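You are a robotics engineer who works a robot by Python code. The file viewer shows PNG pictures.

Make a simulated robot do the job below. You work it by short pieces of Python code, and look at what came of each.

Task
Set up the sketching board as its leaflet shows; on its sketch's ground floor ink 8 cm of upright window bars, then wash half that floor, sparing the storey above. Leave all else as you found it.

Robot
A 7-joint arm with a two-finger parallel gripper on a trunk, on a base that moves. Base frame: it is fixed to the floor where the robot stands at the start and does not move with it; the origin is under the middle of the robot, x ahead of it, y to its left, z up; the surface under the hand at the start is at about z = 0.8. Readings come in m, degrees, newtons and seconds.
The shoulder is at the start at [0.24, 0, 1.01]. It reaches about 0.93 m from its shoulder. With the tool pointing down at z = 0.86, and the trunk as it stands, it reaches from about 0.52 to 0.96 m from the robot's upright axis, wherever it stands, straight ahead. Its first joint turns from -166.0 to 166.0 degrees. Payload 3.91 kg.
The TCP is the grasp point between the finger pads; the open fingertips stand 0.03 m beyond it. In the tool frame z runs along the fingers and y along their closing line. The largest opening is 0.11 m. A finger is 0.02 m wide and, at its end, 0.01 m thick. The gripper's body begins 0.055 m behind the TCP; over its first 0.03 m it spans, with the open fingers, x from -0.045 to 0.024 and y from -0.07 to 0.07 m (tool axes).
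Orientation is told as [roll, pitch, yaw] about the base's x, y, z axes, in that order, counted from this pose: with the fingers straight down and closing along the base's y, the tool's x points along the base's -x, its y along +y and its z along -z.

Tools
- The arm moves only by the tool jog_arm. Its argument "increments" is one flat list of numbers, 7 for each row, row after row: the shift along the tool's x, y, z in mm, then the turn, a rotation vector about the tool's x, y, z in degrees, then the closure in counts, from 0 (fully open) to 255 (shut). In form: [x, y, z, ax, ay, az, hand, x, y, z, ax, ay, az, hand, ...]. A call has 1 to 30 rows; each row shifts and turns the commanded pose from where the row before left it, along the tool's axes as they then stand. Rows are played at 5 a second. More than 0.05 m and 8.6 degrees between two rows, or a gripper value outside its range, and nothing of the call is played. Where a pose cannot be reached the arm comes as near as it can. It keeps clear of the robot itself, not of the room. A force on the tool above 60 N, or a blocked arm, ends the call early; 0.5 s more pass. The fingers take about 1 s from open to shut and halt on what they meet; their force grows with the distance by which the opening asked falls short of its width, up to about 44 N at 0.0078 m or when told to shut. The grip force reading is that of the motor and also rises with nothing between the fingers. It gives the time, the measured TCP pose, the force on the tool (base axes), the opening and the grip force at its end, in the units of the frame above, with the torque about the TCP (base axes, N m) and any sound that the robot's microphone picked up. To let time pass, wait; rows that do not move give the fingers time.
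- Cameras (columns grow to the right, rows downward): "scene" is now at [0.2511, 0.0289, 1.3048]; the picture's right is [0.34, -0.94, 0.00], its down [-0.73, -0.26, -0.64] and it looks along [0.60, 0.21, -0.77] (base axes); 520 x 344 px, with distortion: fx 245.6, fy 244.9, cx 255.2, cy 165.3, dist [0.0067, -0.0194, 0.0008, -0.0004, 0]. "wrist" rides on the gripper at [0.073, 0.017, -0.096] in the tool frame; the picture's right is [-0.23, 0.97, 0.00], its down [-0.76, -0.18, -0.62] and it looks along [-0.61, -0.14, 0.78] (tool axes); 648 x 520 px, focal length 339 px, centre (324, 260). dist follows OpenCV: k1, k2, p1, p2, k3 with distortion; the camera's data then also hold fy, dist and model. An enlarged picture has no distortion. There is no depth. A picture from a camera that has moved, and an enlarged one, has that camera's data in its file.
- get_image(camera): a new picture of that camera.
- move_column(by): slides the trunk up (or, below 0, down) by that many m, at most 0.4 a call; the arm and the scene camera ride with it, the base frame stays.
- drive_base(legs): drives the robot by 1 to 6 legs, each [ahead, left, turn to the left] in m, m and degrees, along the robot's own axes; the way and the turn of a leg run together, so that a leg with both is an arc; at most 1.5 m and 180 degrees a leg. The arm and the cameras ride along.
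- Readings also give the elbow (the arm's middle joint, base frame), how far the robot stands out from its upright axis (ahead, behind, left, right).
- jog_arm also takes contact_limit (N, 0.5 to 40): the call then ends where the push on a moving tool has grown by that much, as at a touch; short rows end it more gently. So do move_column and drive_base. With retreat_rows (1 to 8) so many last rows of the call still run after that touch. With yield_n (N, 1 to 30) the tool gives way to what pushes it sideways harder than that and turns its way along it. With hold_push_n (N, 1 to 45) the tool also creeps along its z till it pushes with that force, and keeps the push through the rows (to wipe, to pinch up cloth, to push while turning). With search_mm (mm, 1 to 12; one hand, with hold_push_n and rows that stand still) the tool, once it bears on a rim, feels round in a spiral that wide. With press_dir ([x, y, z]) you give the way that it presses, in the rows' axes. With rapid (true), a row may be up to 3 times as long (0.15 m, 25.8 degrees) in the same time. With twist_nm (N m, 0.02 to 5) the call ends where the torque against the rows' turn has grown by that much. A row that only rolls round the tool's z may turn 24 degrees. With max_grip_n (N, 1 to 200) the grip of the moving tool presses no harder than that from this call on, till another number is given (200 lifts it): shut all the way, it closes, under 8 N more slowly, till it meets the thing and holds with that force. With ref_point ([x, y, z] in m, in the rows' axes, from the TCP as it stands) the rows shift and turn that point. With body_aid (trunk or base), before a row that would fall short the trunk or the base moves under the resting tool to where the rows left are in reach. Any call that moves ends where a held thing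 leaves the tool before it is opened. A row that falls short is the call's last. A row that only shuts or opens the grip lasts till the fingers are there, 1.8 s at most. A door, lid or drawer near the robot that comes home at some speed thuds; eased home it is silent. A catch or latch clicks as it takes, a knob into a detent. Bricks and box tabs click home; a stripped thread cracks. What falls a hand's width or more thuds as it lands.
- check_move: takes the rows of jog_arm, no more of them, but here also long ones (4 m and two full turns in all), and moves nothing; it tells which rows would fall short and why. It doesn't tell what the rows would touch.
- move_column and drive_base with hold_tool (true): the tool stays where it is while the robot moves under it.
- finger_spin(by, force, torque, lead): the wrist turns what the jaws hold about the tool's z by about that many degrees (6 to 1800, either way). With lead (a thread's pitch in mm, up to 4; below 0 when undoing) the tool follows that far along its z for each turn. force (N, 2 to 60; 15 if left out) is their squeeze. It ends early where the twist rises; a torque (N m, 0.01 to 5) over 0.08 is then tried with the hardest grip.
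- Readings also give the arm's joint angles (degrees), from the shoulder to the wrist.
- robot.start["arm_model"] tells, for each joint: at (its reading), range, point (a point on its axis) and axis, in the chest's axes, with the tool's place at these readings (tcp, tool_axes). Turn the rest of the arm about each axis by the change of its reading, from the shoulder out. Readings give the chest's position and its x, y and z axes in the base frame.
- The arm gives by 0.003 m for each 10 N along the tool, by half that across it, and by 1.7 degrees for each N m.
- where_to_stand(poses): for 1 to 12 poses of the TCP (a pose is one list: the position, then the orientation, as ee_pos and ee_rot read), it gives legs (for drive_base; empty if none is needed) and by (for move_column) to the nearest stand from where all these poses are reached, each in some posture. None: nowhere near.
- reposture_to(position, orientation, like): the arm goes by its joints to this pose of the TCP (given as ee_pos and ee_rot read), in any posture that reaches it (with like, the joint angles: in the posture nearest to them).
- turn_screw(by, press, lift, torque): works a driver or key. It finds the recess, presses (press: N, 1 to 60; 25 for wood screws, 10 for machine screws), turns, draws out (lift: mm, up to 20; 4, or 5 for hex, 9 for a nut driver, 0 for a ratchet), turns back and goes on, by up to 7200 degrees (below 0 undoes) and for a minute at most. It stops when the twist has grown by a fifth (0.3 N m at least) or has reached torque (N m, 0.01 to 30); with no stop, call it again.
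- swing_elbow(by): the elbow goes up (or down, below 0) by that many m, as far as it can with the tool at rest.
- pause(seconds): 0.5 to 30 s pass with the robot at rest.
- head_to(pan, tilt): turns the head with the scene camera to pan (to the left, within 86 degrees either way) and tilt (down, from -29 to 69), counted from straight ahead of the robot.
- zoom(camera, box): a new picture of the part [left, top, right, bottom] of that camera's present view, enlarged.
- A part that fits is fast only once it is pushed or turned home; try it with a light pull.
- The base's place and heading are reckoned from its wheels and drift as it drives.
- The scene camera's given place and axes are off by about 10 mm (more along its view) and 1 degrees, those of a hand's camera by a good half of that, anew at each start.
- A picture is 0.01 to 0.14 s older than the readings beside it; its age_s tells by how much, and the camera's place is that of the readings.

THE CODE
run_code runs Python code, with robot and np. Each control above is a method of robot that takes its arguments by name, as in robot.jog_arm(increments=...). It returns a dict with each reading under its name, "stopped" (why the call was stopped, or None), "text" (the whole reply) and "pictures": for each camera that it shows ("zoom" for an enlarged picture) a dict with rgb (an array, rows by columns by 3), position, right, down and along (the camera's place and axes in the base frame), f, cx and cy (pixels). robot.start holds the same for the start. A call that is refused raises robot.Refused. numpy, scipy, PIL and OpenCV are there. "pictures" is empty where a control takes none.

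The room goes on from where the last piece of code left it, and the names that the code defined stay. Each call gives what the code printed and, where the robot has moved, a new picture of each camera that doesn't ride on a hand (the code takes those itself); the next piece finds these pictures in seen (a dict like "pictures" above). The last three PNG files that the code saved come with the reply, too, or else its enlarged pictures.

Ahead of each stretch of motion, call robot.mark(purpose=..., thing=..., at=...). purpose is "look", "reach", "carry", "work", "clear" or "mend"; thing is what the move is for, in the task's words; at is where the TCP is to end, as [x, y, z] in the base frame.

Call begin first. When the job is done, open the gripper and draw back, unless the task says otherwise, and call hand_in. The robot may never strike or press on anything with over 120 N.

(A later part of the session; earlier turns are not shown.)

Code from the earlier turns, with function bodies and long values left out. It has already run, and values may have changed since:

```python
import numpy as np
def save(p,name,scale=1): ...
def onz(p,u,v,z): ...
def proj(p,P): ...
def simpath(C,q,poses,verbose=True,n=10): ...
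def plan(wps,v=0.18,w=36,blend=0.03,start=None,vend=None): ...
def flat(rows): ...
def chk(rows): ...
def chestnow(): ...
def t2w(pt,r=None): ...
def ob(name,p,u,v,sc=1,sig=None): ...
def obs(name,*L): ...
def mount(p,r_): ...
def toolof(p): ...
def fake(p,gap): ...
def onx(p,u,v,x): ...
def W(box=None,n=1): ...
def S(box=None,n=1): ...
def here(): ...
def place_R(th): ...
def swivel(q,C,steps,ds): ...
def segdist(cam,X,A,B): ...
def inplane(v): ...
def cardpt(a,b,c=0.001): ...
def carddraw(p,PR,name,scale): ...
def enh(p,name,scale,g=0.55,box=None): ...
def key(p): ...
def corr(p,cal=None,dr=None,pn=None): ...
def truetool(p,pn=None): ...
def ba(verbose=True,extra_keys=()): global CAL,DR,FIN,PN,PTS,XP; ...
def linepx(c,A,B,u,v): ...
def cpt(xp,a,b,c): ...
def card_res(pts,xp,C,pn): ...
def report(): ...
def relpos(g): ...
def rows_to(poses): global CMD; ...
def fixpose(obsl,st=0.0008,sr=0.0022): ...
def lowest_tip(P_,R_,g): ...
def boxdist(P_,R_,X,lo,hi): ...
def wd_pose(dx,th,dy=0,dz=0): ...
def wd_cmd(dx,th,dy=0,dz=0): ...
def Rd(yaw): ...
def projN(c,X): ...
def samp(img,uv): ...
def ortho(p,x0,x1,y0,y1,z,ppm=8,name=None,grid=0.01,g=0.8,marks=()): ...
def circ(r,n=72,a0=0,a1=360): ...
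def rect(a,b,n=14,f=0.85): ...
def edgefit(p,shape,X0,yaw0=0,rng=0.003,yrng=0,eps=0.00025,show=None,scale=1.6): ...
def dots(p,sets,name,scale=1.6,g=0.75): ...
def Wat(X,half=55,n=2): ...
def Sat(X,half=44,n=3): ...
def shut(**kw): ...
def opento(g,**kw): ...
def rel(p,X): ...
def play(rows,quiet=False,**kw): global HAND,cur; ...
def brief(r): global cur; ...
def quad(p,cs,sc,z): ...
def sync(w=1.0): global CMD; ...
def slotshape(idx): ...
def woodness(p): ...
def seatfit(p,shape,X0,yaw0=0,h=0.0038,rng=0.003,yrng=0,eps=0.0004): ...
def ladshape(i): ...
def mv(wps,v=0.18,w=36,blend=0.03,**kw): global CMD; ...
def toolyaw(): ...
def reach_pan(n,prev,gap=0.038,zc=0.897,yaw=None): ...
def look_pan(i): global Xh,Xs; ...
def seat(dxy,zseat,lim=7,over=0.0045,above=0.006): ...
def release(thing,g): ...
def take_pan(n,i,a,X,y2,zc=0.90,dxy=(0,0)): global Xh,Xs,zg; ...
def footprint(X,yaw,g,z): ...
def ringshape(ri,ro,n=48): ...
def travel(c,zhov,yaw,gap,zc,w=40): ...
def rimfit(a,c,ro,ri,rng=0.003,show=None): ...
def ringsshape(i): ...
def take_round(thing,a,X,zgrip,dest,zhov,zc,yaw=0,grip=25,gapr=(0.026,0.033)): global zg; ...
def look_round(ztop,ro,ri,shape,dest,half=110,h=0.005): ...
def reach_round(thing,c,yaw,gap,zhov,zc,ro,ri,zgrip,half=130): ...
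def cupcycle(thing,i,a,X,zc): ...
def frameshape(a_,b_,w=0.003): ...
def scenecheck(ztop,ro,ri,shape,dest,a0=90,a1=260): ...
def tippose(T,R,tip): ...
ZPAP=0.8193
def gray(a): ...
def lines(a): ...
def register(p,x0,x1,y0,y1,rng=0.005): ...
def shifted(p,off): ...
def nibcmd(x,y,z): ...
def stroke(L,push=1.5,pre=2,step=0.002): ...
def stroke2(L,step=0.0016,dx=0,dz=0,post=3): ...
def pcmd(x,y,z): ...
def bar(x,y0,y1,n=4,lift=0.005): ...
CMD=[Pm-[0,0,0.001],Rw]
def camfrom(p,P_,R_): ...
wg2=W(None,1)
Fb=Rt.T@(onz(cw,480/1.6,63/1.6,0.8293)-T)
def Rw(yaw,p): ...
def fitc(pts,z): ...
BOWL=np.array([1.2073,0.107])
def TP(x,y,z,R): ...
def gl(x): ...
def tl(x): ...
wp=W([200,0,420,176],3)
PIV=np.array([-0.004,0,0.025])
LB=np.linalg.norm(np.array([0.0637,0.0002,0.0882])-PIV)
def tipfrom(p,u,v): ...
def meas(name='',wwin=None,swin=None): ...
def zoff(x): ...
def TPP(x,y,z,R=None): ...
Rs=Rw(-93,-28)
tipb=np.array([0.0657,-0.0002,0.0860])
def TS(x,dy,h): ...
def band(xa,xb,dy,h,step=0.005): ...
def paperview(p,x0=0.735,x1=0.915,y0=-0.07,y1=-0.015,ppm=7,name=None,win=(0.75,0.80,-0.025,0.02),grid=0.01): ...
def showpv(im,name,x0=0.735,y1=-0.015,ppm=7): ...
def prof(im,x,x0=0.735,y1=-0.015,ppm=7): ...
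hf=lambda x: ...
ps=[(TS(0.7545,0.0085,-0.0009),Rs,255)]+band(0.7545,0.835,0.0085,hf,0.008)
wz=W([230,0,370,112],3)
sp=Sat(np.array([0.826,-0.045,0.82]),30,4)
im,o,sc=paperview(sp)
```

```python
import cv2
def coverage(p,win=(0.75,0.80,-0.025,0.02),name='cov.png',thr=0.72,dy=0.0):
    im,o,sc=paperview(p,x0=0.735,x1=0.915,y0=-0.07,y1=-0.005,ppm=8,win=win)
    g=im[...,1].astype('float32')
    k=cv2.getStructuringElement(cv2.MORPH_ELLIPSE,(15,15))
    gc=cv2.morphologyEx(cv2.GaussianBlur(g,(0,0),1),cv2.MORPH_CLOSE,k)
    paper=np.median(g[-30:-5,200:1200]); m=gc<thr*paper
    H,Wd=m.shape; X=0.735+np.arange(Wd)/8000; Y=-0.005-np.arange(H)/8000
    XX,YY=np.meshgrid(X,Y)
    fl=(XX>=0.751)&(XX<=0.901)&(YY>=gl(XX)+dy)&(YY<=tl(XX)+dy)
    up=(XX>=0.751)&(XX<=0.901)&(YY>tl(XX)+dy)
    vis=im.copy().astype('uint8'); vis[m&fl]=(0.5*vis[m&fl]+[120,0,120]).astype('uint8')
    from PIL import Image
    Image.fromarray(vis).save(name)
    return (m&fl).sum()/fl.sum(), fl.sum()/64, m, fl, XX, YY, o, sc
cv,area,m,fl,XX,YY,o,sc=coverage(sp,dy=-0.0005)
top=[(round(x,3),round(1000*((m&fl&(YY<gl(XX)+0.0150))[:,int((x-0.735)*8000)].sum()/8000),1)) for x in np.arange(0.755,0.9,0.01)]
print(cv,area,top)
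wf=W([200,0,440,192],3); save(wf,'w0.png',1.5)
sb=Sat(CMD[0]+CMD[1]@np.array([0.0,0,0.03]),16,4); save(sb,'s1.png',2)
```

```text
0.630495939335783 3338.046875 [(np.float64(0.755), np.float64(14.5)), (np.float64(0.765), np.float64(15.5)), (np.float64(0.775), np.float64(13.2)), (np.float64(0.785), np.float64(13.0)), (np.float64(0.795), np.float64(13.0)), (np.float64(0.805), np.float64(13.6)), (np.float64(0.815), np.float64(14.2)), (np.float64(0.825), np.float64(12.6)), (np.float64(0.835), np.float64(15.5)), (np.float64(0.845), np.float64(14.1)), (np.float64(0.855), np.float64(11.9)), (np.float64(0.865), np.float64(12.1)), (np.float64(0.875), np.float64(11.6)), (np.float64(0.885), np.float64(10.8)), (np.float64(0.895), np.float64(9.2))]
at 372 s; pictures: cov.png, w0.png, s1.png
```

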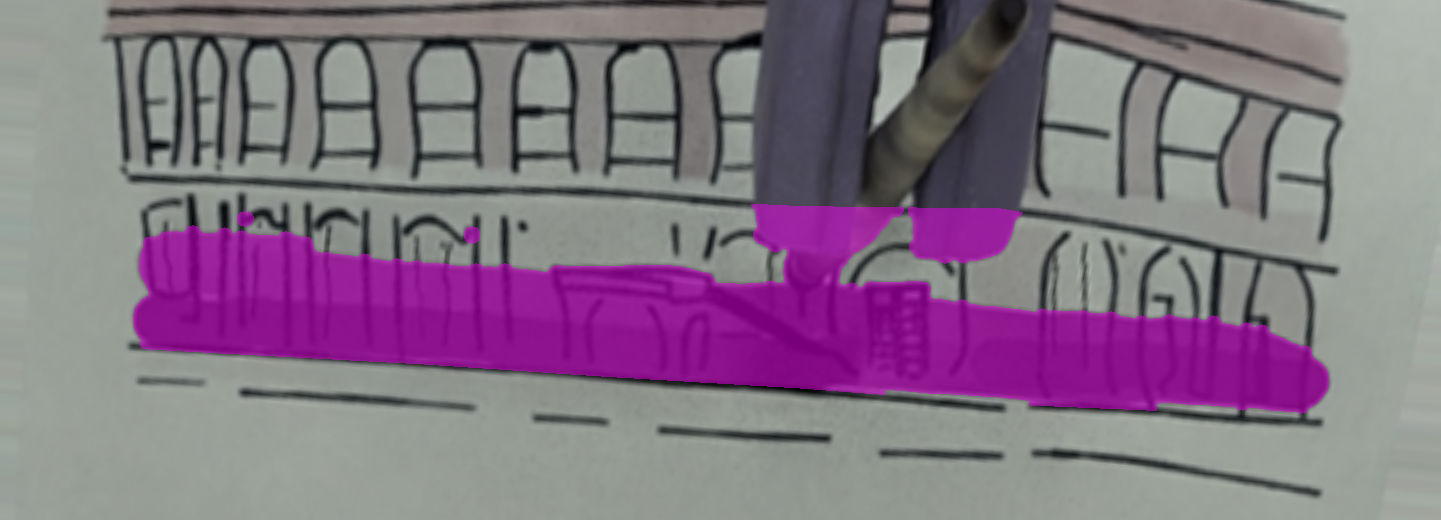

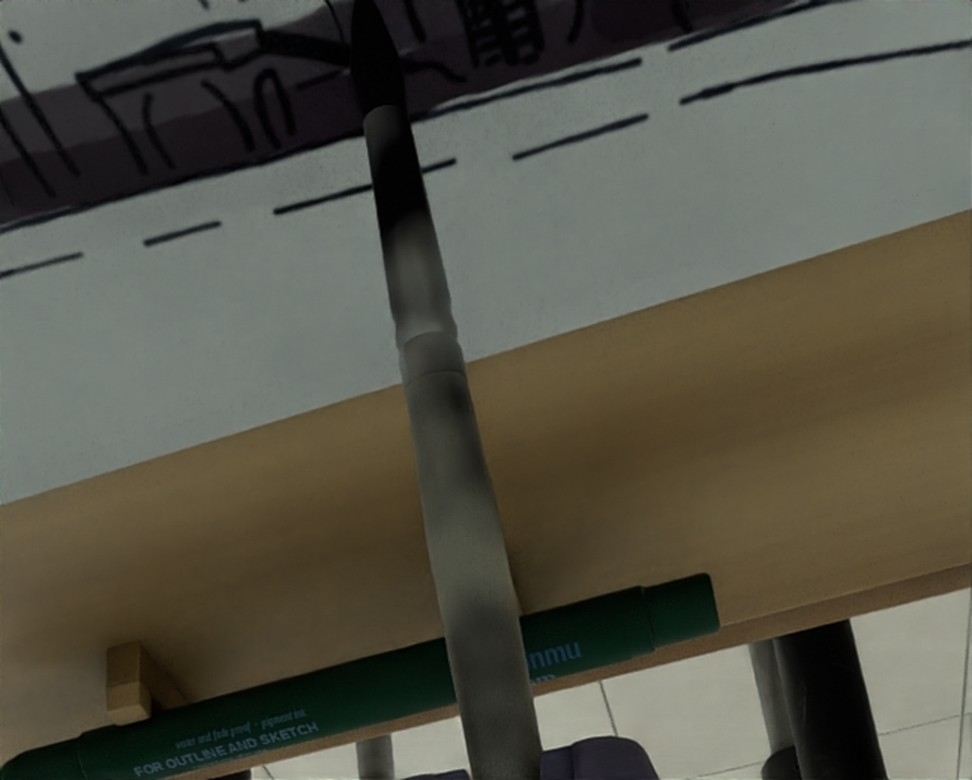

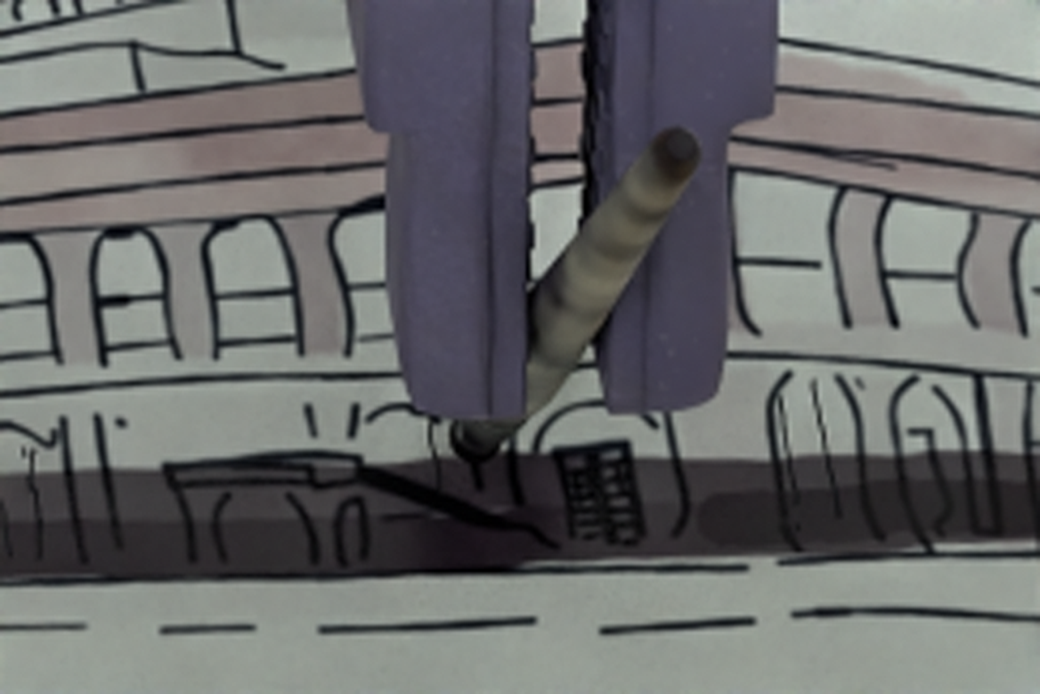

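```python
def col(p,u,v,s=1.5,r=8):
    a=p['rgb'][int(v/s)-r:int(v/s)+r,int(u/s)-r:int(u/s)+r].reshape(-1,3); return a.mean(0).round(1)
print('now',col(wz,435,110),'paper',col(wz,800,380))
print('loaded',col(wp,430,110),'paper',col(wp,700,380))
wz2=W([275,0,320,36],3); 
from PIL import Image
a=wz2['rgb'].astype(float); Image.fromarray(np.clip(255*(a/255)**0.5*1.3,0,255).astype('uint8')).save('w0.png')
print(col(wz2,280,200,1,20))
# brush pose in hand from rear end (scene) and ferrule (wrist)
T,Rt=truetool(wf); cs=corr(sb)
for nm,u,v in [('rear',677,148),('bulge',475,440)]:
    A_=Rt.T@(onz(cs,u/2,v/2,0.80)-T);B_=Rt.T@(onz(cs,u/2,v/2,1.1)-T)
    s=np.linspace(0,1,3001)[:,None]; P=A_+(B_-A_)*s; d=np.linalg.norm(P-PIV,axis=1)
    L=0.094 if nm=='rear' else 0.085
    sel=(P[:,2]<0.02) if nm=='rear' else (P[:,2]>0.03)
    i=np.argmin(np.abs(d-L)+1e3*(~sel)); print(nm,P[i].round(4))
```

```text
now [2.3 1.7 2.8] paper [121.8 129.3 123. ]
loaded [5.1 2.6 5.5] paper [119.1 127.1 120.6]
[5.4 3.7 6.4]
rear [-0.077  -0.0002 -0.0342]
bulge [ 0.0631 -0.0009  0.0772]
at 372 s; pictures: w0.png
```

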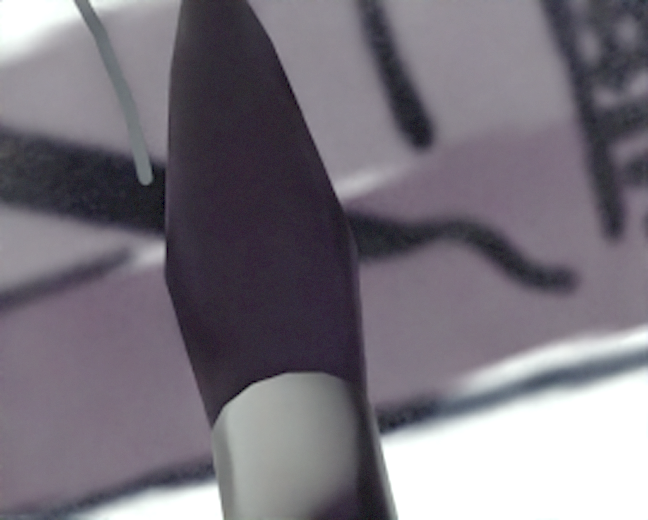

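```python
hf=lambda x:np.interp(x,[0.835,0.897],[-0.0034,-0.0039])
df=lambda x:np.interp(x,[0.835,0.86,0.897],[0.0080,0.0080,0.0070])
ps=[(TS(0.835,0.0080,-0.0033),Rs,255)]+band(0.835,0.8975,df,hf,0.008)
play(rows_to(ps),contact_limit=8)
print(t2w(tipb),cur['contact_force'],cur['moment'])
wz=W([230,0,370,112],3); save(wz,'w0.png',1.5)
sp=Sat(np.array([0.826,-0.045,0.82]),30,4); save(sp,'s1.png',2)
im,o,sc=paperview(sp); print(o,sc); showpv(im,'o1.png')
for x in (0.756,0.781,0.802,0.813,0.840,0.859,0.877): print(x,prof(im,x))
```

```text
t 374.8 stop stopped in row 6: the force on the tool changed by as much as was asked; the commanded pose now lies on the row's line, as far along as the tool got | pos [0.8661, -0.0638, 0.9244] rot [-0.6, -27.8, -92.6] F [-1.9, 0.4, 3.4] gap 0.0056 grip 43.9 q [70, 96, -102, 111, -69, 98, 42] chest [0.7476, -0.5154, 1.1552]
   >> stopped in row 6: the force on the tool changed by as much as was asked; the commanded pose now lies on the row's line, as far along as the tool got
[ 0.8658 -0.0458  0.8177] [-1.9, 0.4, 3.4] [0.01, 0.08, 0.01]
[0.     0.0007 0.    ] 0.9698965549468994
0.756 [153, 145, 18, 38, 37, 37, 36, 36, 16, 47, 62, 67, 64, 67, 64, 67, 78, 143, 146, 149, 67, 152, 148, 59]
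0.781 [150, 134, 50, 39, 32, 31, 29, 29, 27, 47, 47, 50, 45, 44, 47, 100, 109, 113, 114, 110, 122, 148, 158, 83]
0.802 [149, 118, 32, 40, 39, 40, 39, 37, 46, 62, 62, 61, 60, 58, 94, 154, 152, 152, 150, 149, 150, 151, 154, 162]
0.813 [149, 78, 37, 43, 43, 42, 41, 40, 52, 62, 62, 64, 27, 54, 21, 33, 153, 152, 152, 151, 151, 150, 151, 157]
0.84 [153, 39, 87, 40, 44, 34, 27, 47, 48, 56, 60, 59, 60, 60, 52, 111, 117, 116, 124, 117, 120, 152, 158, 157]
0.859 [141, 48, 126, 17, 6, 7, 5, 5, 5, 5, 21, 22, 22, 42, 130, 130, 132, 133, 136, 136, 137, 135, 138, 138]
0.877 [162, 94, 81, 46, 43, 30, 31, 28, 29, 28, 31, 39, 40, 94, 137, 133, 135, 137, 142, 141, 146, 121, 71, 69]
at 375 s; pictures: scene, w0.png, s1.png, o1.png
```

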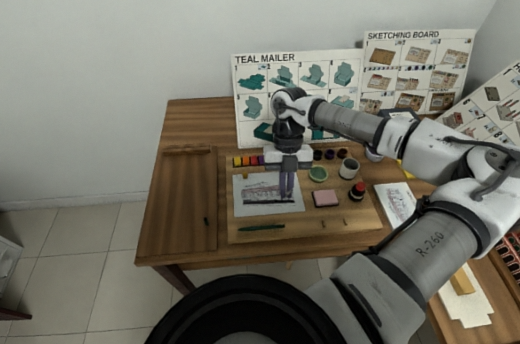

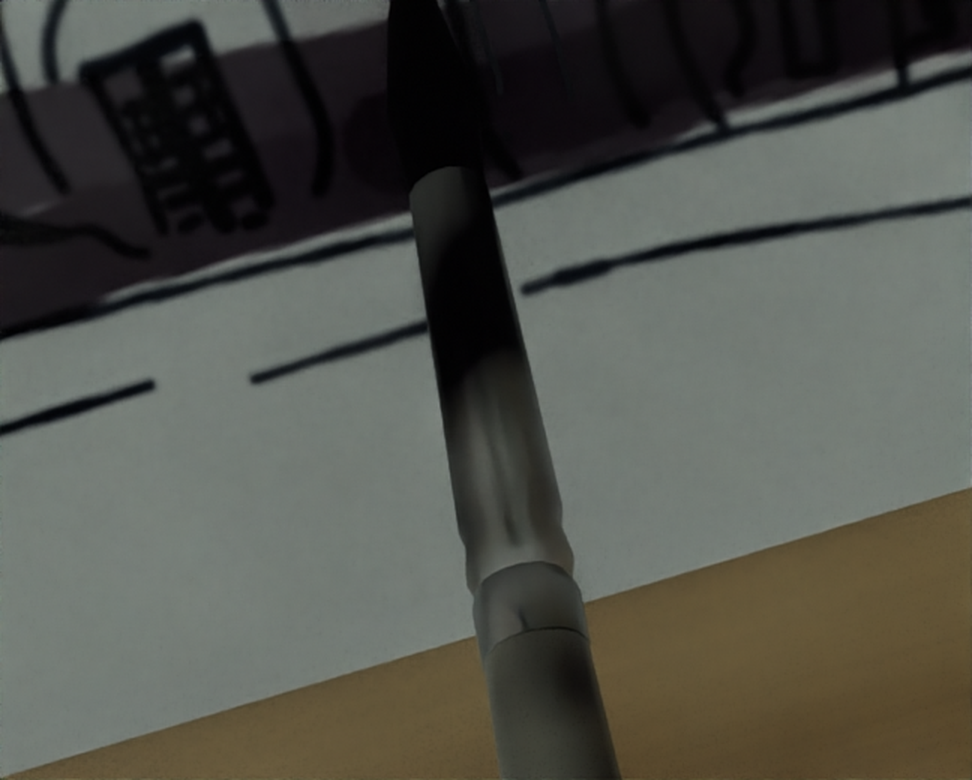

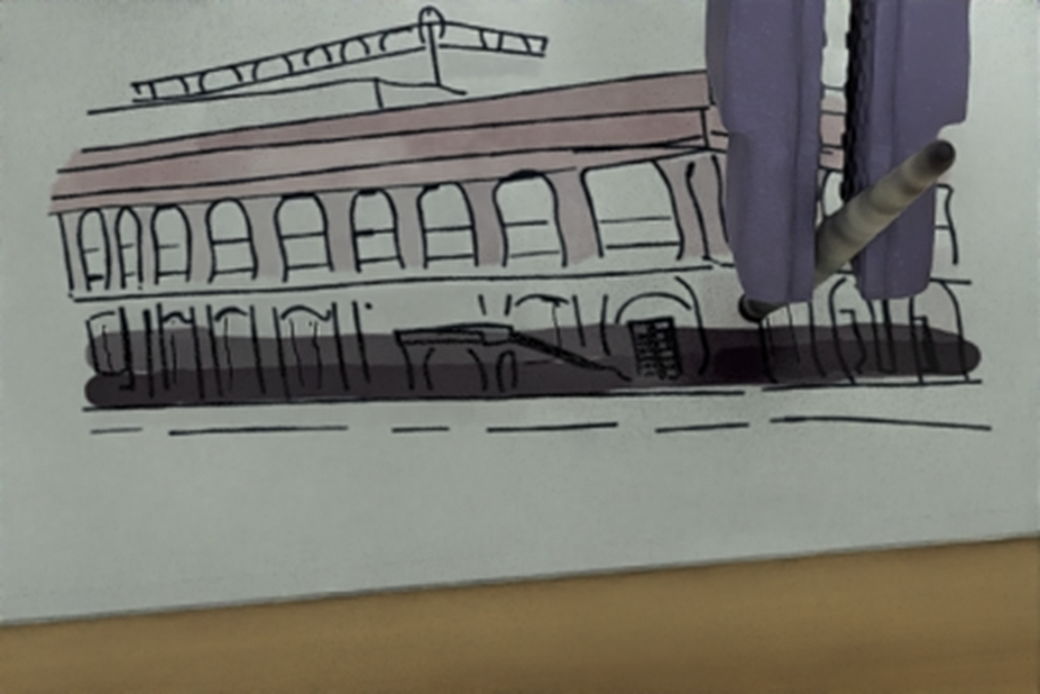

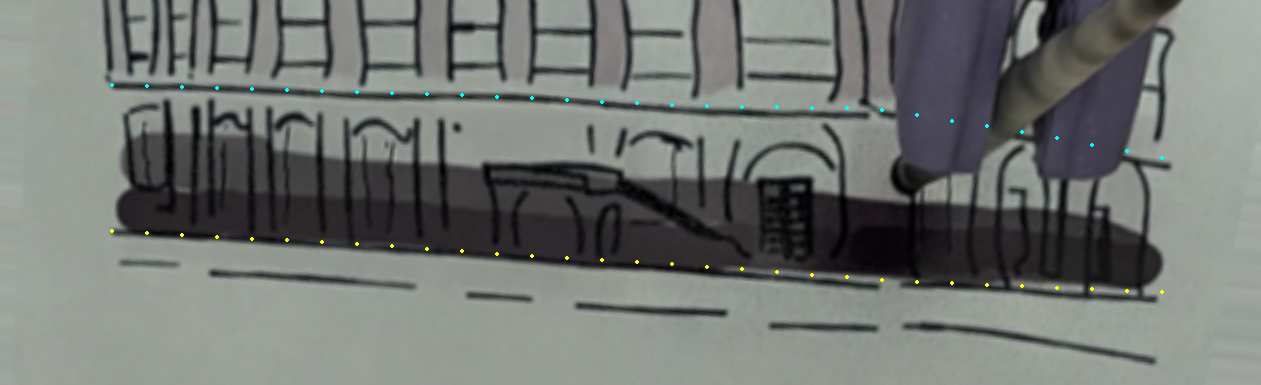

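```python
CMD[0]=np.array([0.8653,-0.0645,0.9224]); CMD[1]=Rs.copy()
tipb=np.array([0.0693,-0.0005,0.0816])
Rdip=Rw(-130,-20); Rm=Rw(-115,-23)
tp=CMD[0]+CMD[1]@tipb; print(tp)
wps=[(TP(tp[0]+0.003,tp[1]-0.001,0.832,Rs),Rs,None,0.06),
     (TP(0.94,-0.04,0.875,Rs),Rs,None,0.18),
     (TP(1.05,-0.01,0.900,Rm),Rm,None,0.2),
     (TP(1.19,0.085,0.892,Rdip),Rdip,None,0.2),
     (TP(1.2085,0.110,0.840,Rdip),Rdip,None,0.1)]
C=chestnow(); q=np.array(cur['joint angles'])
simpath(C,q,[(a,b) for a,b,_,_ in wps]+[(TP(1.2085,0.110,0.809,Rdip),Rdip)])
for P,R in [(TP(1.2085,0.110,0.809,Rdip),Rdip),(wps[2][0],Rm)]:
    print('tcp',P.round(3),'cam',(P+R@[0.073,0.017,-0.096]).round(3),'wrist',(P+R@[0,0,-0.22]).round(3),(P+R@[0,0.1,-0.07]).round(3),(P+R@[0,-0.1,-0.07]).round(3))
rows=plan(wps); print(len(rows)); chk(rows)
```

```text
[ 0.866  -0.0416  0.8178]
    [  70.   97. -101.  111.  -68.   98.   42.] [ 1.07 -0.26  1.19] 0.0
    [ 76. 103. -99. 106. -66. 102.  31.] [ 1.08 -0.29  1.23] 0.0001
    [ 81. 103. -98.  91. -64. 102.  34.] [ 1.09 -0.33  1.23] 0.0002
    [  60.   98. -106.   40.  -66.  105.   18.] [ 1.04 -0.21  1.2 ] 0.0
    [  49.   95. -131.   20.  -48.  101.    7.] [ 1.   -0.16  1.16] 0.0086
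    [  49.   95. -138.   24.  -41.   96.    7.] [ 1.01 -0.16  1.16] 0.0101
tcp [1.185 0.081 0.909] cam [1.263 0.148 0.975] wrist [1.233 0.139 1.116] [1.277 0.035 0.975] [1.124 0.164 0.975]
tcp [ 1.037 -0.039  1.002] cam [1.097 0.049 1.062] wrist [1.073 0.039 1.205] [ 1.139 -0.057  1.067] [0.958 0.028 1.067]
16
16 rows: would fall short: row 15, 16 (row 15: the arm is stretched; short by 0.006 m and 0.0 degrees; no clear posture reaches the last pose from here; it does with the base 0.1 m ahead and 0.0 to the left; it does with the tool turned by [29.0, 2.0, -7.0] degrees about the base axes; with body_aid the robot looks for a place from which the rows are in reach)
at 375 s; pictures: scene
```

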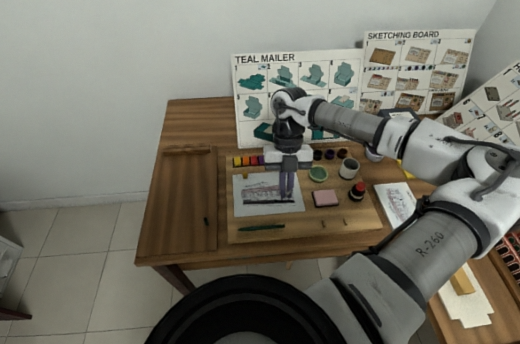

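```python
Rdip=Rw(-130,-8); Rm=Rw(-115,-18)
dd=(Rdip@tipb)[:2]; dd/=np.linalg.norm(dd); DIP=BOWL+[0,0.001]+0.011*dd; print(DIP)
wps=[(TP(tp[0]+0.003,tp[1]-0.001,0.832,Rs),Rs,None,0.06),
     (TP(0.94,-0.04,0.875,Rs),Rs,None,0.18),
     (TP(1.05,-0.01,0.900,Rm),Rm,None,0.2),
     (TP(1.195,0.095,0.888,Rdip),Rdip,None,0.2),
     (TP(DIP[0]-0.002,DIP[1]-0.002,0.832,Rdip),Rdip,None,0.1)]
rows=plan(wps+[(TP(DIP[0],DIP[1],0.809,Rdip),Rdip,None,0.1)]); chk(rows)
simpath(C,q,[(a,b) for a,b,_,_ in wps]+[(TP(DIP[0],DIP[1],0.809,Rdip),Rdip)])
for P,R in [(TP(DIP[0],DIP[1],0.809,Rdip),Rdip)]:
    u=(tipb-PIV)/LB
    print('tcp',P.round(3),'rear',(P+R@(PIV-0.094*u)).round(3),'fingertip',(P+R@[0,0,0.03]).round(3),(P+R@[0,0.1,-0.07]).round(3),(P+R@[0,-0.1,-0.07]).round(3))
```

```text
[1.2143 0.1165]
17 rows: every row is in reach
    [  70.   97. -101.  111.  -68.   98.   42.] [ 1.07 -0.26  1.19] 0.0
    [ 76. 103. -99. 106. -66. 102.  31.] [ 1.08 -0.29  1.23] 0.0001
    [ 85. 102. -95.  97. -68.  99.  37.] [ 1.1  -0.35  1.23] 0.0002
    [ 73.  97. -97.  63. -77.  94.  30.] [ 1.08 -0.28  1.19] 0.0
    [  67.   92. -100.   53.  -79.   91.   25.] [ 1.07 -0.24  1.16] 0.0001
    [  66.   90. -100.   51.  -80.   89.   24.] [ 1.06 -0.24  1.15] 0.0
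tcp [1.178 0.072 0.899] rear [1.131 0.016 0.942] fingertip [1.175 0.069 0.87 ] [1.261 0.015 0.969] [1.108 0.144 0.969]
at 375 s; pictures: scene
```

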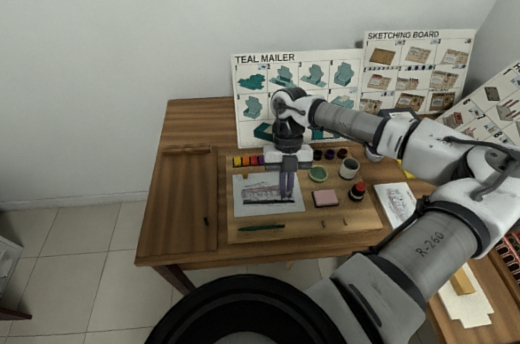

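```python
robot.mark(purpose='carry',thing='brush to the wash bowl to reload',at=[float(v) for v in wps[-1][0]])
mv(wps)
print(t2w(tipb))
wd=W([200,0,400,160],3); save(wd,'w0.png',1.5)
sd=Sat(np.array([1.195,0.095,0.85]),30,4); save(sd,'s1.png',2)
sp=Sat(np.array([0.826,-0.035,0.82]),30,5)
cv,area,m,fl,XX,YY,o,sc=coverage(sp,dy=0.0); print(cv,o,sc)
```

```text
t 378.4 stop None | pos [1.175, 0.0727, 0.9222] rot [-0.1, -8.1, -129.9] F [-0.3, -0.1, 0.3] gap 0.0056 grip 44.6 q [66, 94, -104, 52, -75, 89, 24] chest [0.7479, -0.5152, 1.1529]
[1.2111 0.1169 0.8317]
0.5585060570315864 [-0.0001  0.0009  0.    ] 0.9690233469009399
at 378 s; pictures: scene, w0.png, s1.png, cov.png
```

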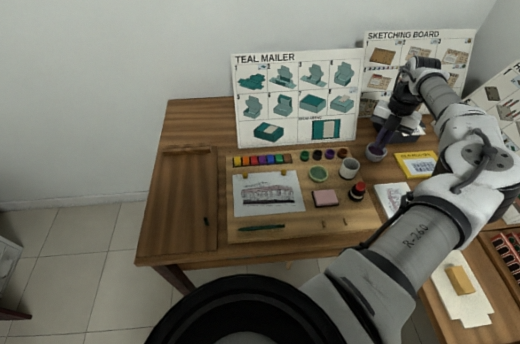

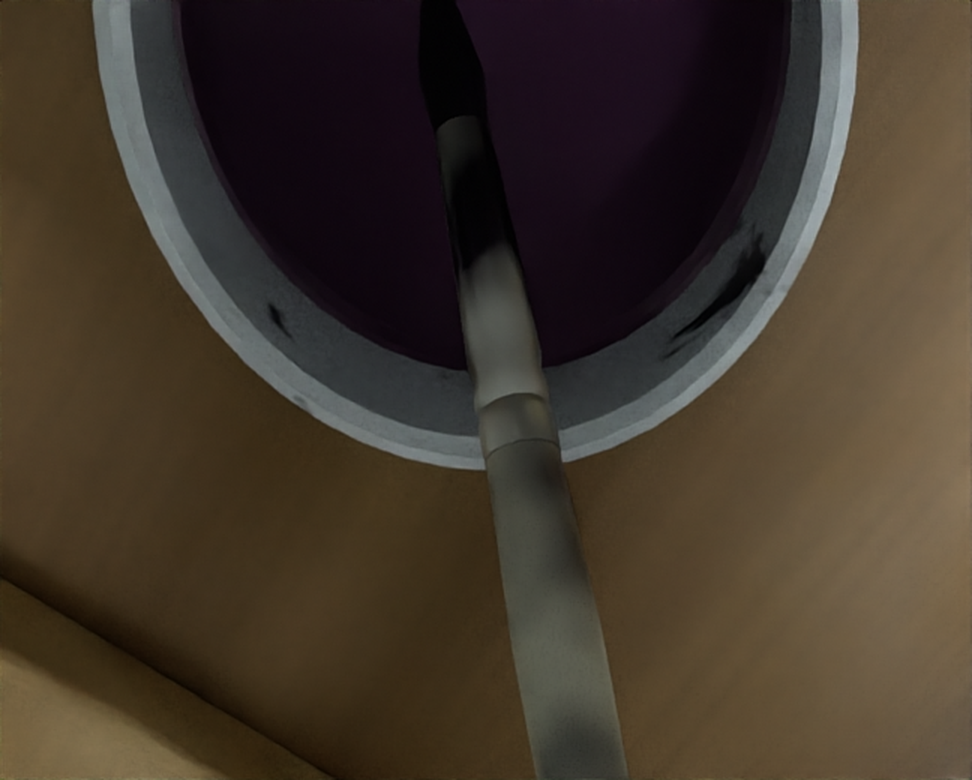

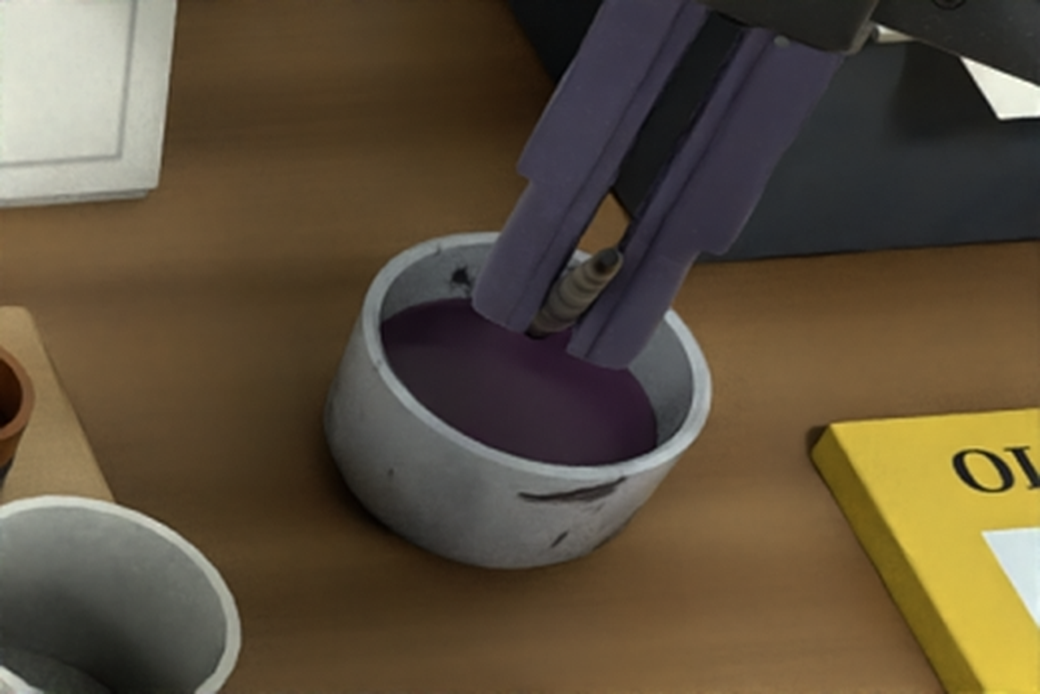

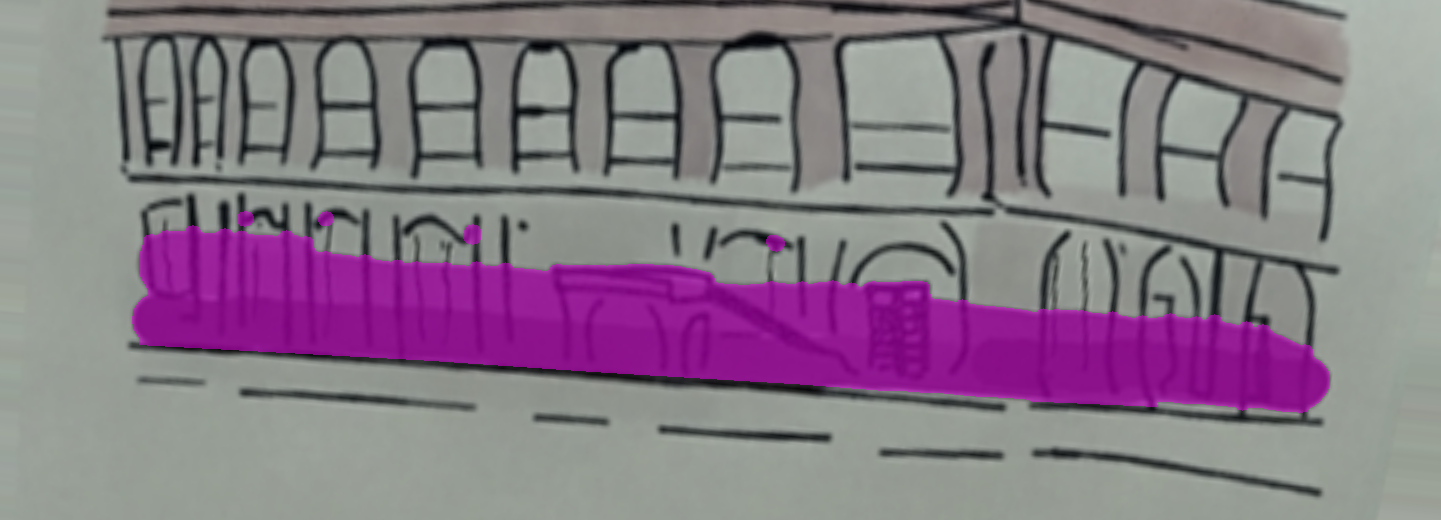

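```python
T,Rt=truetool(wd)
# ferrule front edge as marker, calibrated on the picture taken at the grasp
def raytool(p,u,v):
    T,Rt=truetool(p); c=corr(p)
    A_=Rt.T@(onz(c,u,v,0.78)-T);B_=Rt.T@(onz(c,u,v,0.95)-T); return A_,B_
def onsph(p,u,v,L):
    A_,B_=raytool(p,u,v); s=np.linspace(0,1,4001)[:,None]; P=A_+(B_-A_)*s
    return P[np.argmin(np.abs(np.linalg.norm(P-PIV,axis=1)-L)+1e3*(P[:,2]<0.05))]
LF=np.linalg.norm(Fb-PIV)
F0=onsph(wg2,480/1.6,63/1.6,LF); F1=onsph(wd,461/1.5,123/1.5,LF)
an=lambda P:np.degrees(np.arctan2(P[0]-PIV[0],P[2]-PIV[2]))
print(F0,F1,an(F0),an(F1),an(np.array([0.0637,0,0.0882])))
robot.mark(purpose='work',thing='dip the brush in the wash',at=[float(v) for v in TP(DIP[0],DIP[1],0.8105,Rdip)])
mv([(TP(DIP[0],DIP[1]-0.001,0.8105,Rdip),Rdip,None,0.025)],contact_limit=2.5)
print(t2w(tipb))
wd2=W([200,0,400,160],3); save(wd2,'w0.png',1.5)
sd=Sat(np.array([1.2,0.1,0.83]),24,4); save(sd,'s1.png',2)
```

```text
[ 0.0546 -0.      0.0799] [ 0.0602 -0.0001  0.0731] 46.90035786630705 53.161411793496725 46.968903828352744
t 379.9 stop None | pos [1.1763, 0.0707, 0.9001] rot [-0.1, -8.1, -129.9] F [0.4, 0.9, -0.5] gap 0.0056 grip 43.9 q [66, 92, -104, 52, -76, 88, 24] chest [0.748, -0.5152, 1.1529]
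[1.2124 0.1149 0.8096]
at 380 s; pictures: scene, w0.png, s1.png
```

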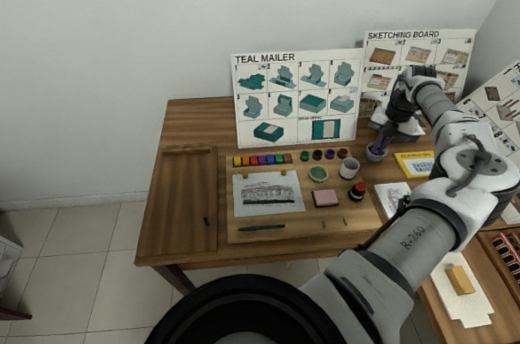

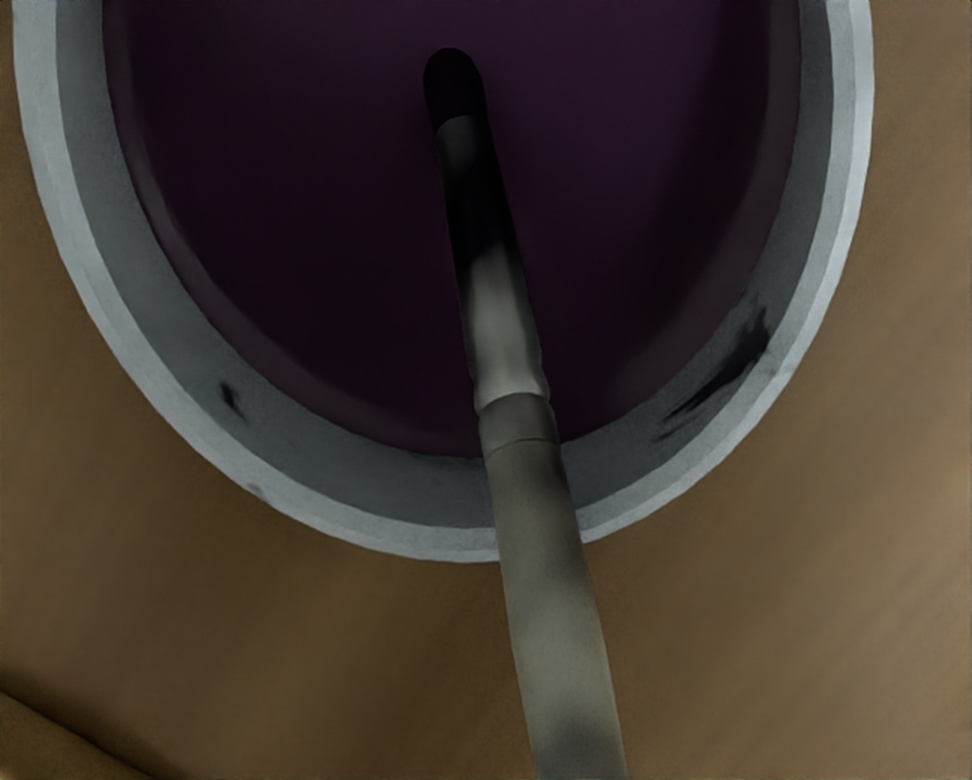

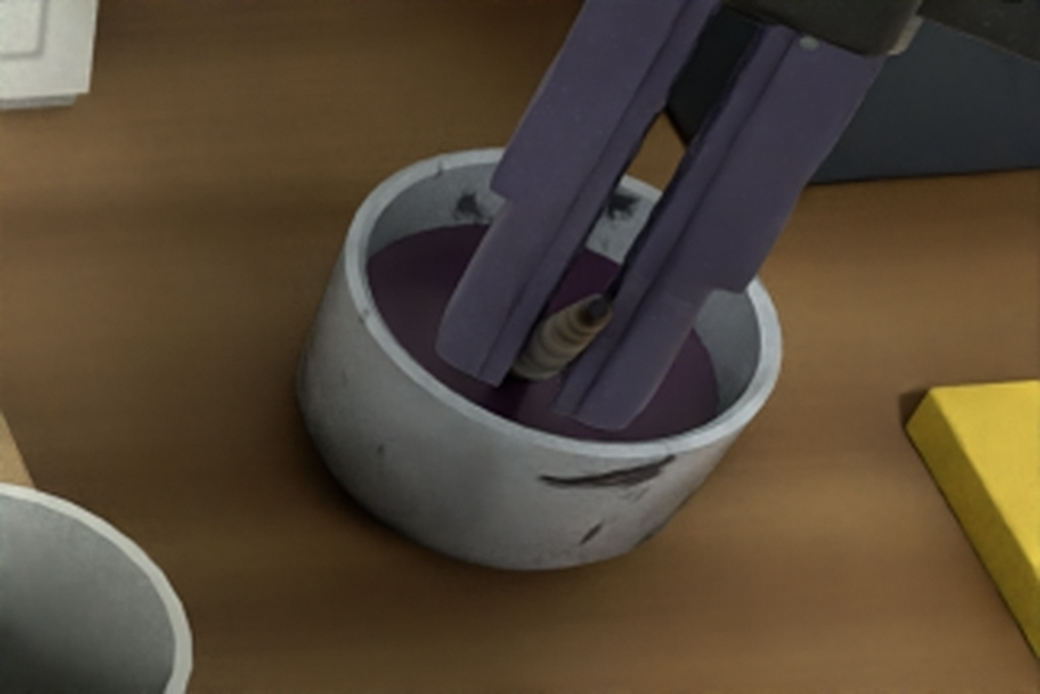

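```python
a=np.radians(53.2); tipb=PIV+LB*np.array([np.sin(a),0,np.cos(a)]); print(tipb)
Rs=Rw(-93,-36); Rm=Rw(-112,-20)
wps=[(TP(DIP[0]-0.004,DIP[1]-0.005,0.848,Rdip),Rdip,None,0.06),
     (TP(1.19,0.085,0.893,Rdip),Rdip,None,0.15),
     (TP(1.05,-0.015,0.898,Rm),Rm,None,0.18),
     (TP(0.93,-0.045,0.858,Rs),Rs,None,0.18),
     (TS(0.897,0.0105,0.005),Rs,None,0.08)]
C=chestnow(); q=np.array(cur['joint angles'])
simpath(C,q,[(a,b) for a,b,_,_ in wps]+[(TS(0.772,0.0105,0),Rs)])
rows=plan(wps+[(TS(0.772,0.0105,0),Rs,None,0.1)]); chk(rows)
print((wps[-1][0]+Rs@[0.073,0.017,-0.096]),(wps[-1][0]+Rs@[0,0,-0.22]))
```

```text
[0.0702 0.     0.0805]
    [  68.   96. -103.   55.  -75.   90.   25.] [ 1.07 -0.25  1.18] 0.0
    [  74.  100. -101.   67.  -72.   91.   31.] [ 1.08 -0.29  1.21] 0.0001
    [ 84. 105. -98.  96. -65.  98.  32.] [ 1.09 -0.34  1.24] 0.0
    [  69.  105. -106.  100.  -60.  103.   30.] [ 1.06 -0.26  1.23] 0.0
    [  66.  100. -107.  102.  -62.  101.   35.] [ 1.06 -0.24  1.21] 0.0
    [  54.   97. -104.  105.  -59.   97.   51.] [ 1.02 -0.18  1.19] 0.0
24 rows: every row is in reach
[0.9186 0.0592 0.9651] [0.9024 0.0739 1.1083]
at 380 s; pictures: scene
```

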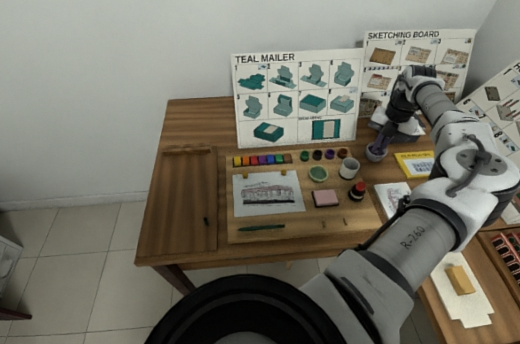

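```python
robot.mark(purpose='carry',thing='loaded brush to the ground floor',at=[float(v) for v in wps[-1][0]])
mv(wps)
tp=CMD[0]+CMD[1]@tipb; print(tp,t2w(tipb))
wz=W([220,0,380,128],3); save(wz,'w0.png',1.5)
sz=Sat(tp,12,4); save(sz,'s1.png',2)
```

```text
t 383.9 stop None | pos [0.8935, -0.055, 0.9297] rot [-0.3, -35.8, -92.8] F [0.3, 0.0, -0.4] gap 0.0056 grip 43.8 q [66, 101, -108, 102, -62, 100, 34] chest [0.7476, -0.5149, 1.1527]
[ 0.8961 -0.0458  0.824 ] [ 0.8936 -0.0452  0.8234]
at 384 s; pictures: scene, w0.png, s1.png
```

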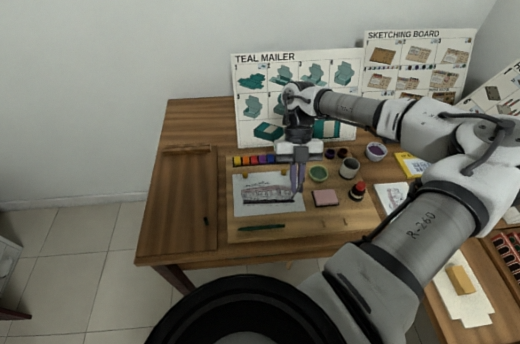

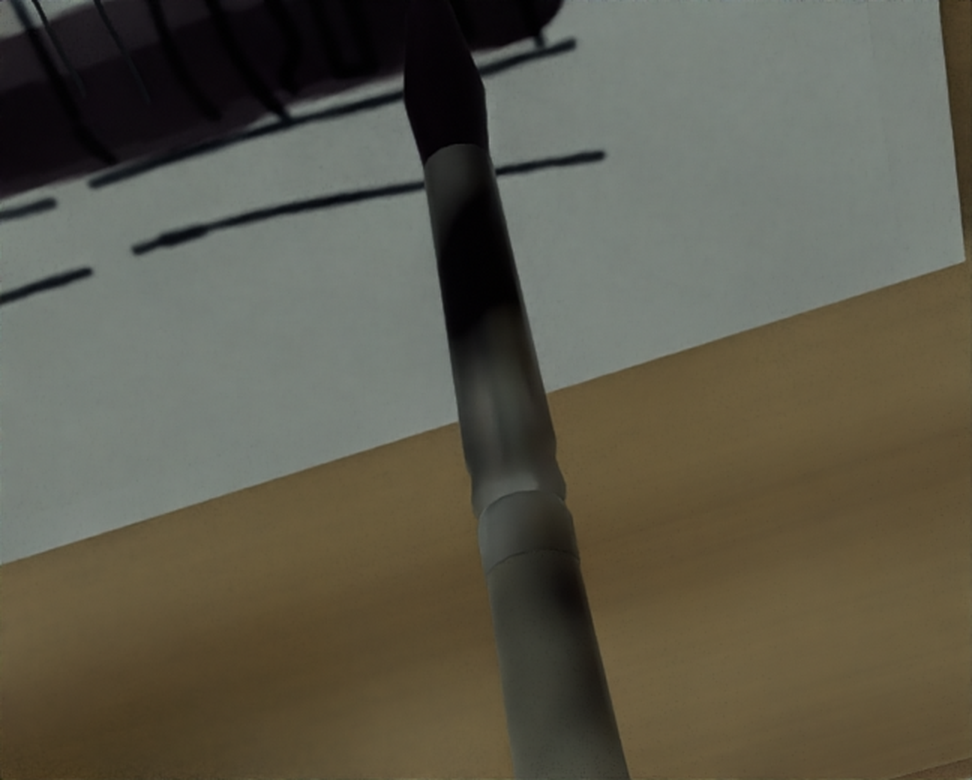

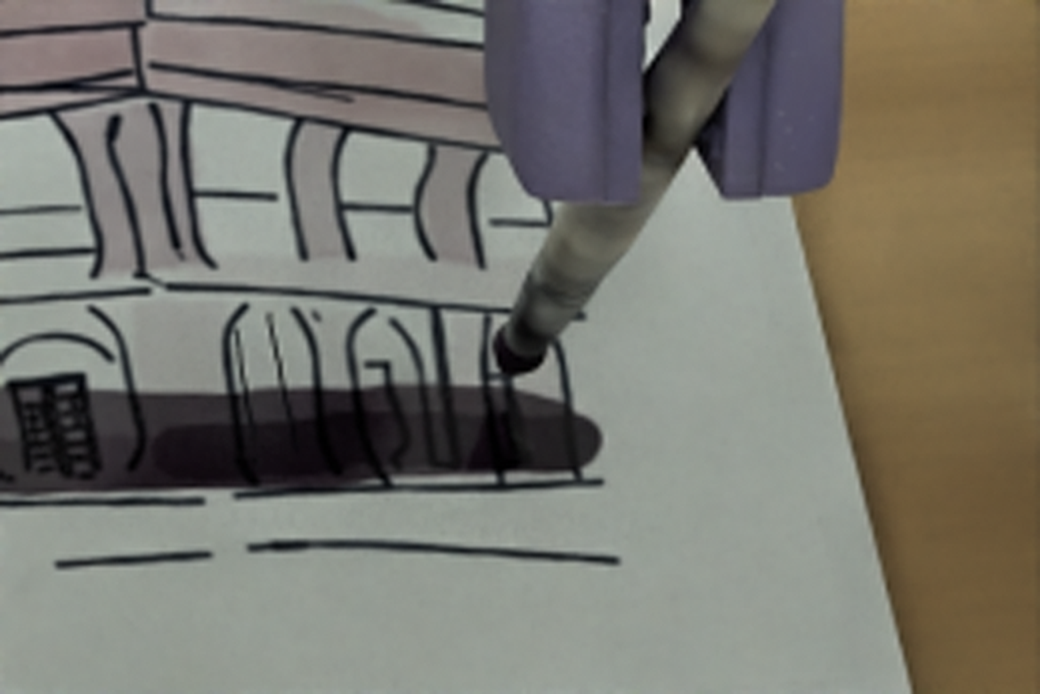

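```python
B=np.array([0.900,-0.0567,ZPAP])
ow=onz(corr(wz),573/1.5,44/1.5,ZPAP)-B; os_=onz(corr(sz),600/2,482/2,ZPAP)-B
print(ow,os_)
print(onz(shifted(wz,ow),137/1.5,250/1.5,ZPAP),onz(shifted(sz,os_),251/2,548/2,ZPAP))
T,Rt=truetool(wz); Xt=T+Rt@tipb-ow; print(Xt,Xt-tp,'dy',Xt[1]-gl(Xt[0]))
print(np.array(proj(shifted(sz,os_),Xt))*2)
F1=onsph(wz,457/1.5,153/1.5,LF); print(an(F1))
```

```text
[0.0018 0.0001 0.    ] [ 0.0001 -0.0001  0.    ]
[ 0.864  -0.0605  0.8193] [ 0.8644 -0.0606  0.8193]
[ 0.8923 -0.0449  0.8237] [-0.0038  0.0008 -0.0003] dy 0.01142385527699074
[505.8238 363.3997]
53.16712945883442
at 384 s; pictures: none, as the robot has not moved
```

```python
OFS=np.array([-0.0035,0.0008,-0.0003])
robot.mark(purpose='work',thing='wash the ground floor',at=[float(v) for v in TS(0.772,0.0100,0)])
ps=[(TS(0.897,0.0104,0.0015),Rs,255),(TS(0.8975,0.0104,0.0002),Rs,255),(TS(0.8975,0.0104,-0.0005),Rs,255)]+band(0.8975,0.84,0.0104,-0.0006,0.008)
play(rows_to(ps),contact_limit=9)
print(t2w(tipb),cur['contact_force'],cur['moment'])
wz=W([220,0,380,128],3); save(wz,'w0.png',1.5)
sp=Sat(np.array([0.826,-0.045,0.82]),30,4); save(sp,'s1.png',2)
im,o,sc=paperview(sp); print(o,sc); showpv(im,'o1.png')
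for x in (0.802,0.813,0.859,0.877,0.896): print(x,prof(im,x))
```

```text
t 387.3 stop None | pos [0.8425, -0.0528, 0.9257] rot [-0.3, -35.7, -92.8] F [0.6, 1.0, 0.0] gap 0.0056 grip 44.0 q [61, 100, -107, 105, -60, 97, 41] chest [0.7476, -0.5149, 1.1526]
[ 0.8426 -0.0428  0.8194] [0.6, 1.0, 0.0] [0.0, 0.02, -0.02]
[-0.0015  0.001   0.    ] 0.9240795373916626
0.802 [149, 89, 35, 40, 39, 39, 38, 36, 49, 61, 61, 61, 60, 60, 113, 149, 151, 151, 150, 150, 149, 150, 153, 162]
0.813 [146, 42, 36, 37, 36, 35, 36, 36, 51, 57, 58, 60, 19, 59, 11, 68, 150, 146, 144, 148, 149, 149, 150, 158]
0.859 [95, 127, 70, 37, 37, 38, 38, 37, 37, 37, 37, 35, 35, 35, 32, 122, 141, 138, 137, 138, 141, 141, 144, 143]
0.877 [152, 47, 68, 52, 32, 28, 30, 33, 31, 34, 33, 33, 35, 34, 31, 66, 131, 139, 152, 151, 152, 157, 162, 70]
0.896 [72, 136, 31, 35, 35, 36, 35, 36, 38, 37, 38, 38, 37, 37, 33, 136, 145, 145, 145, 151, 58, 160, 154, 153]
at 387 s; pictures: scene, w0.png, s1.png, o1.png
```

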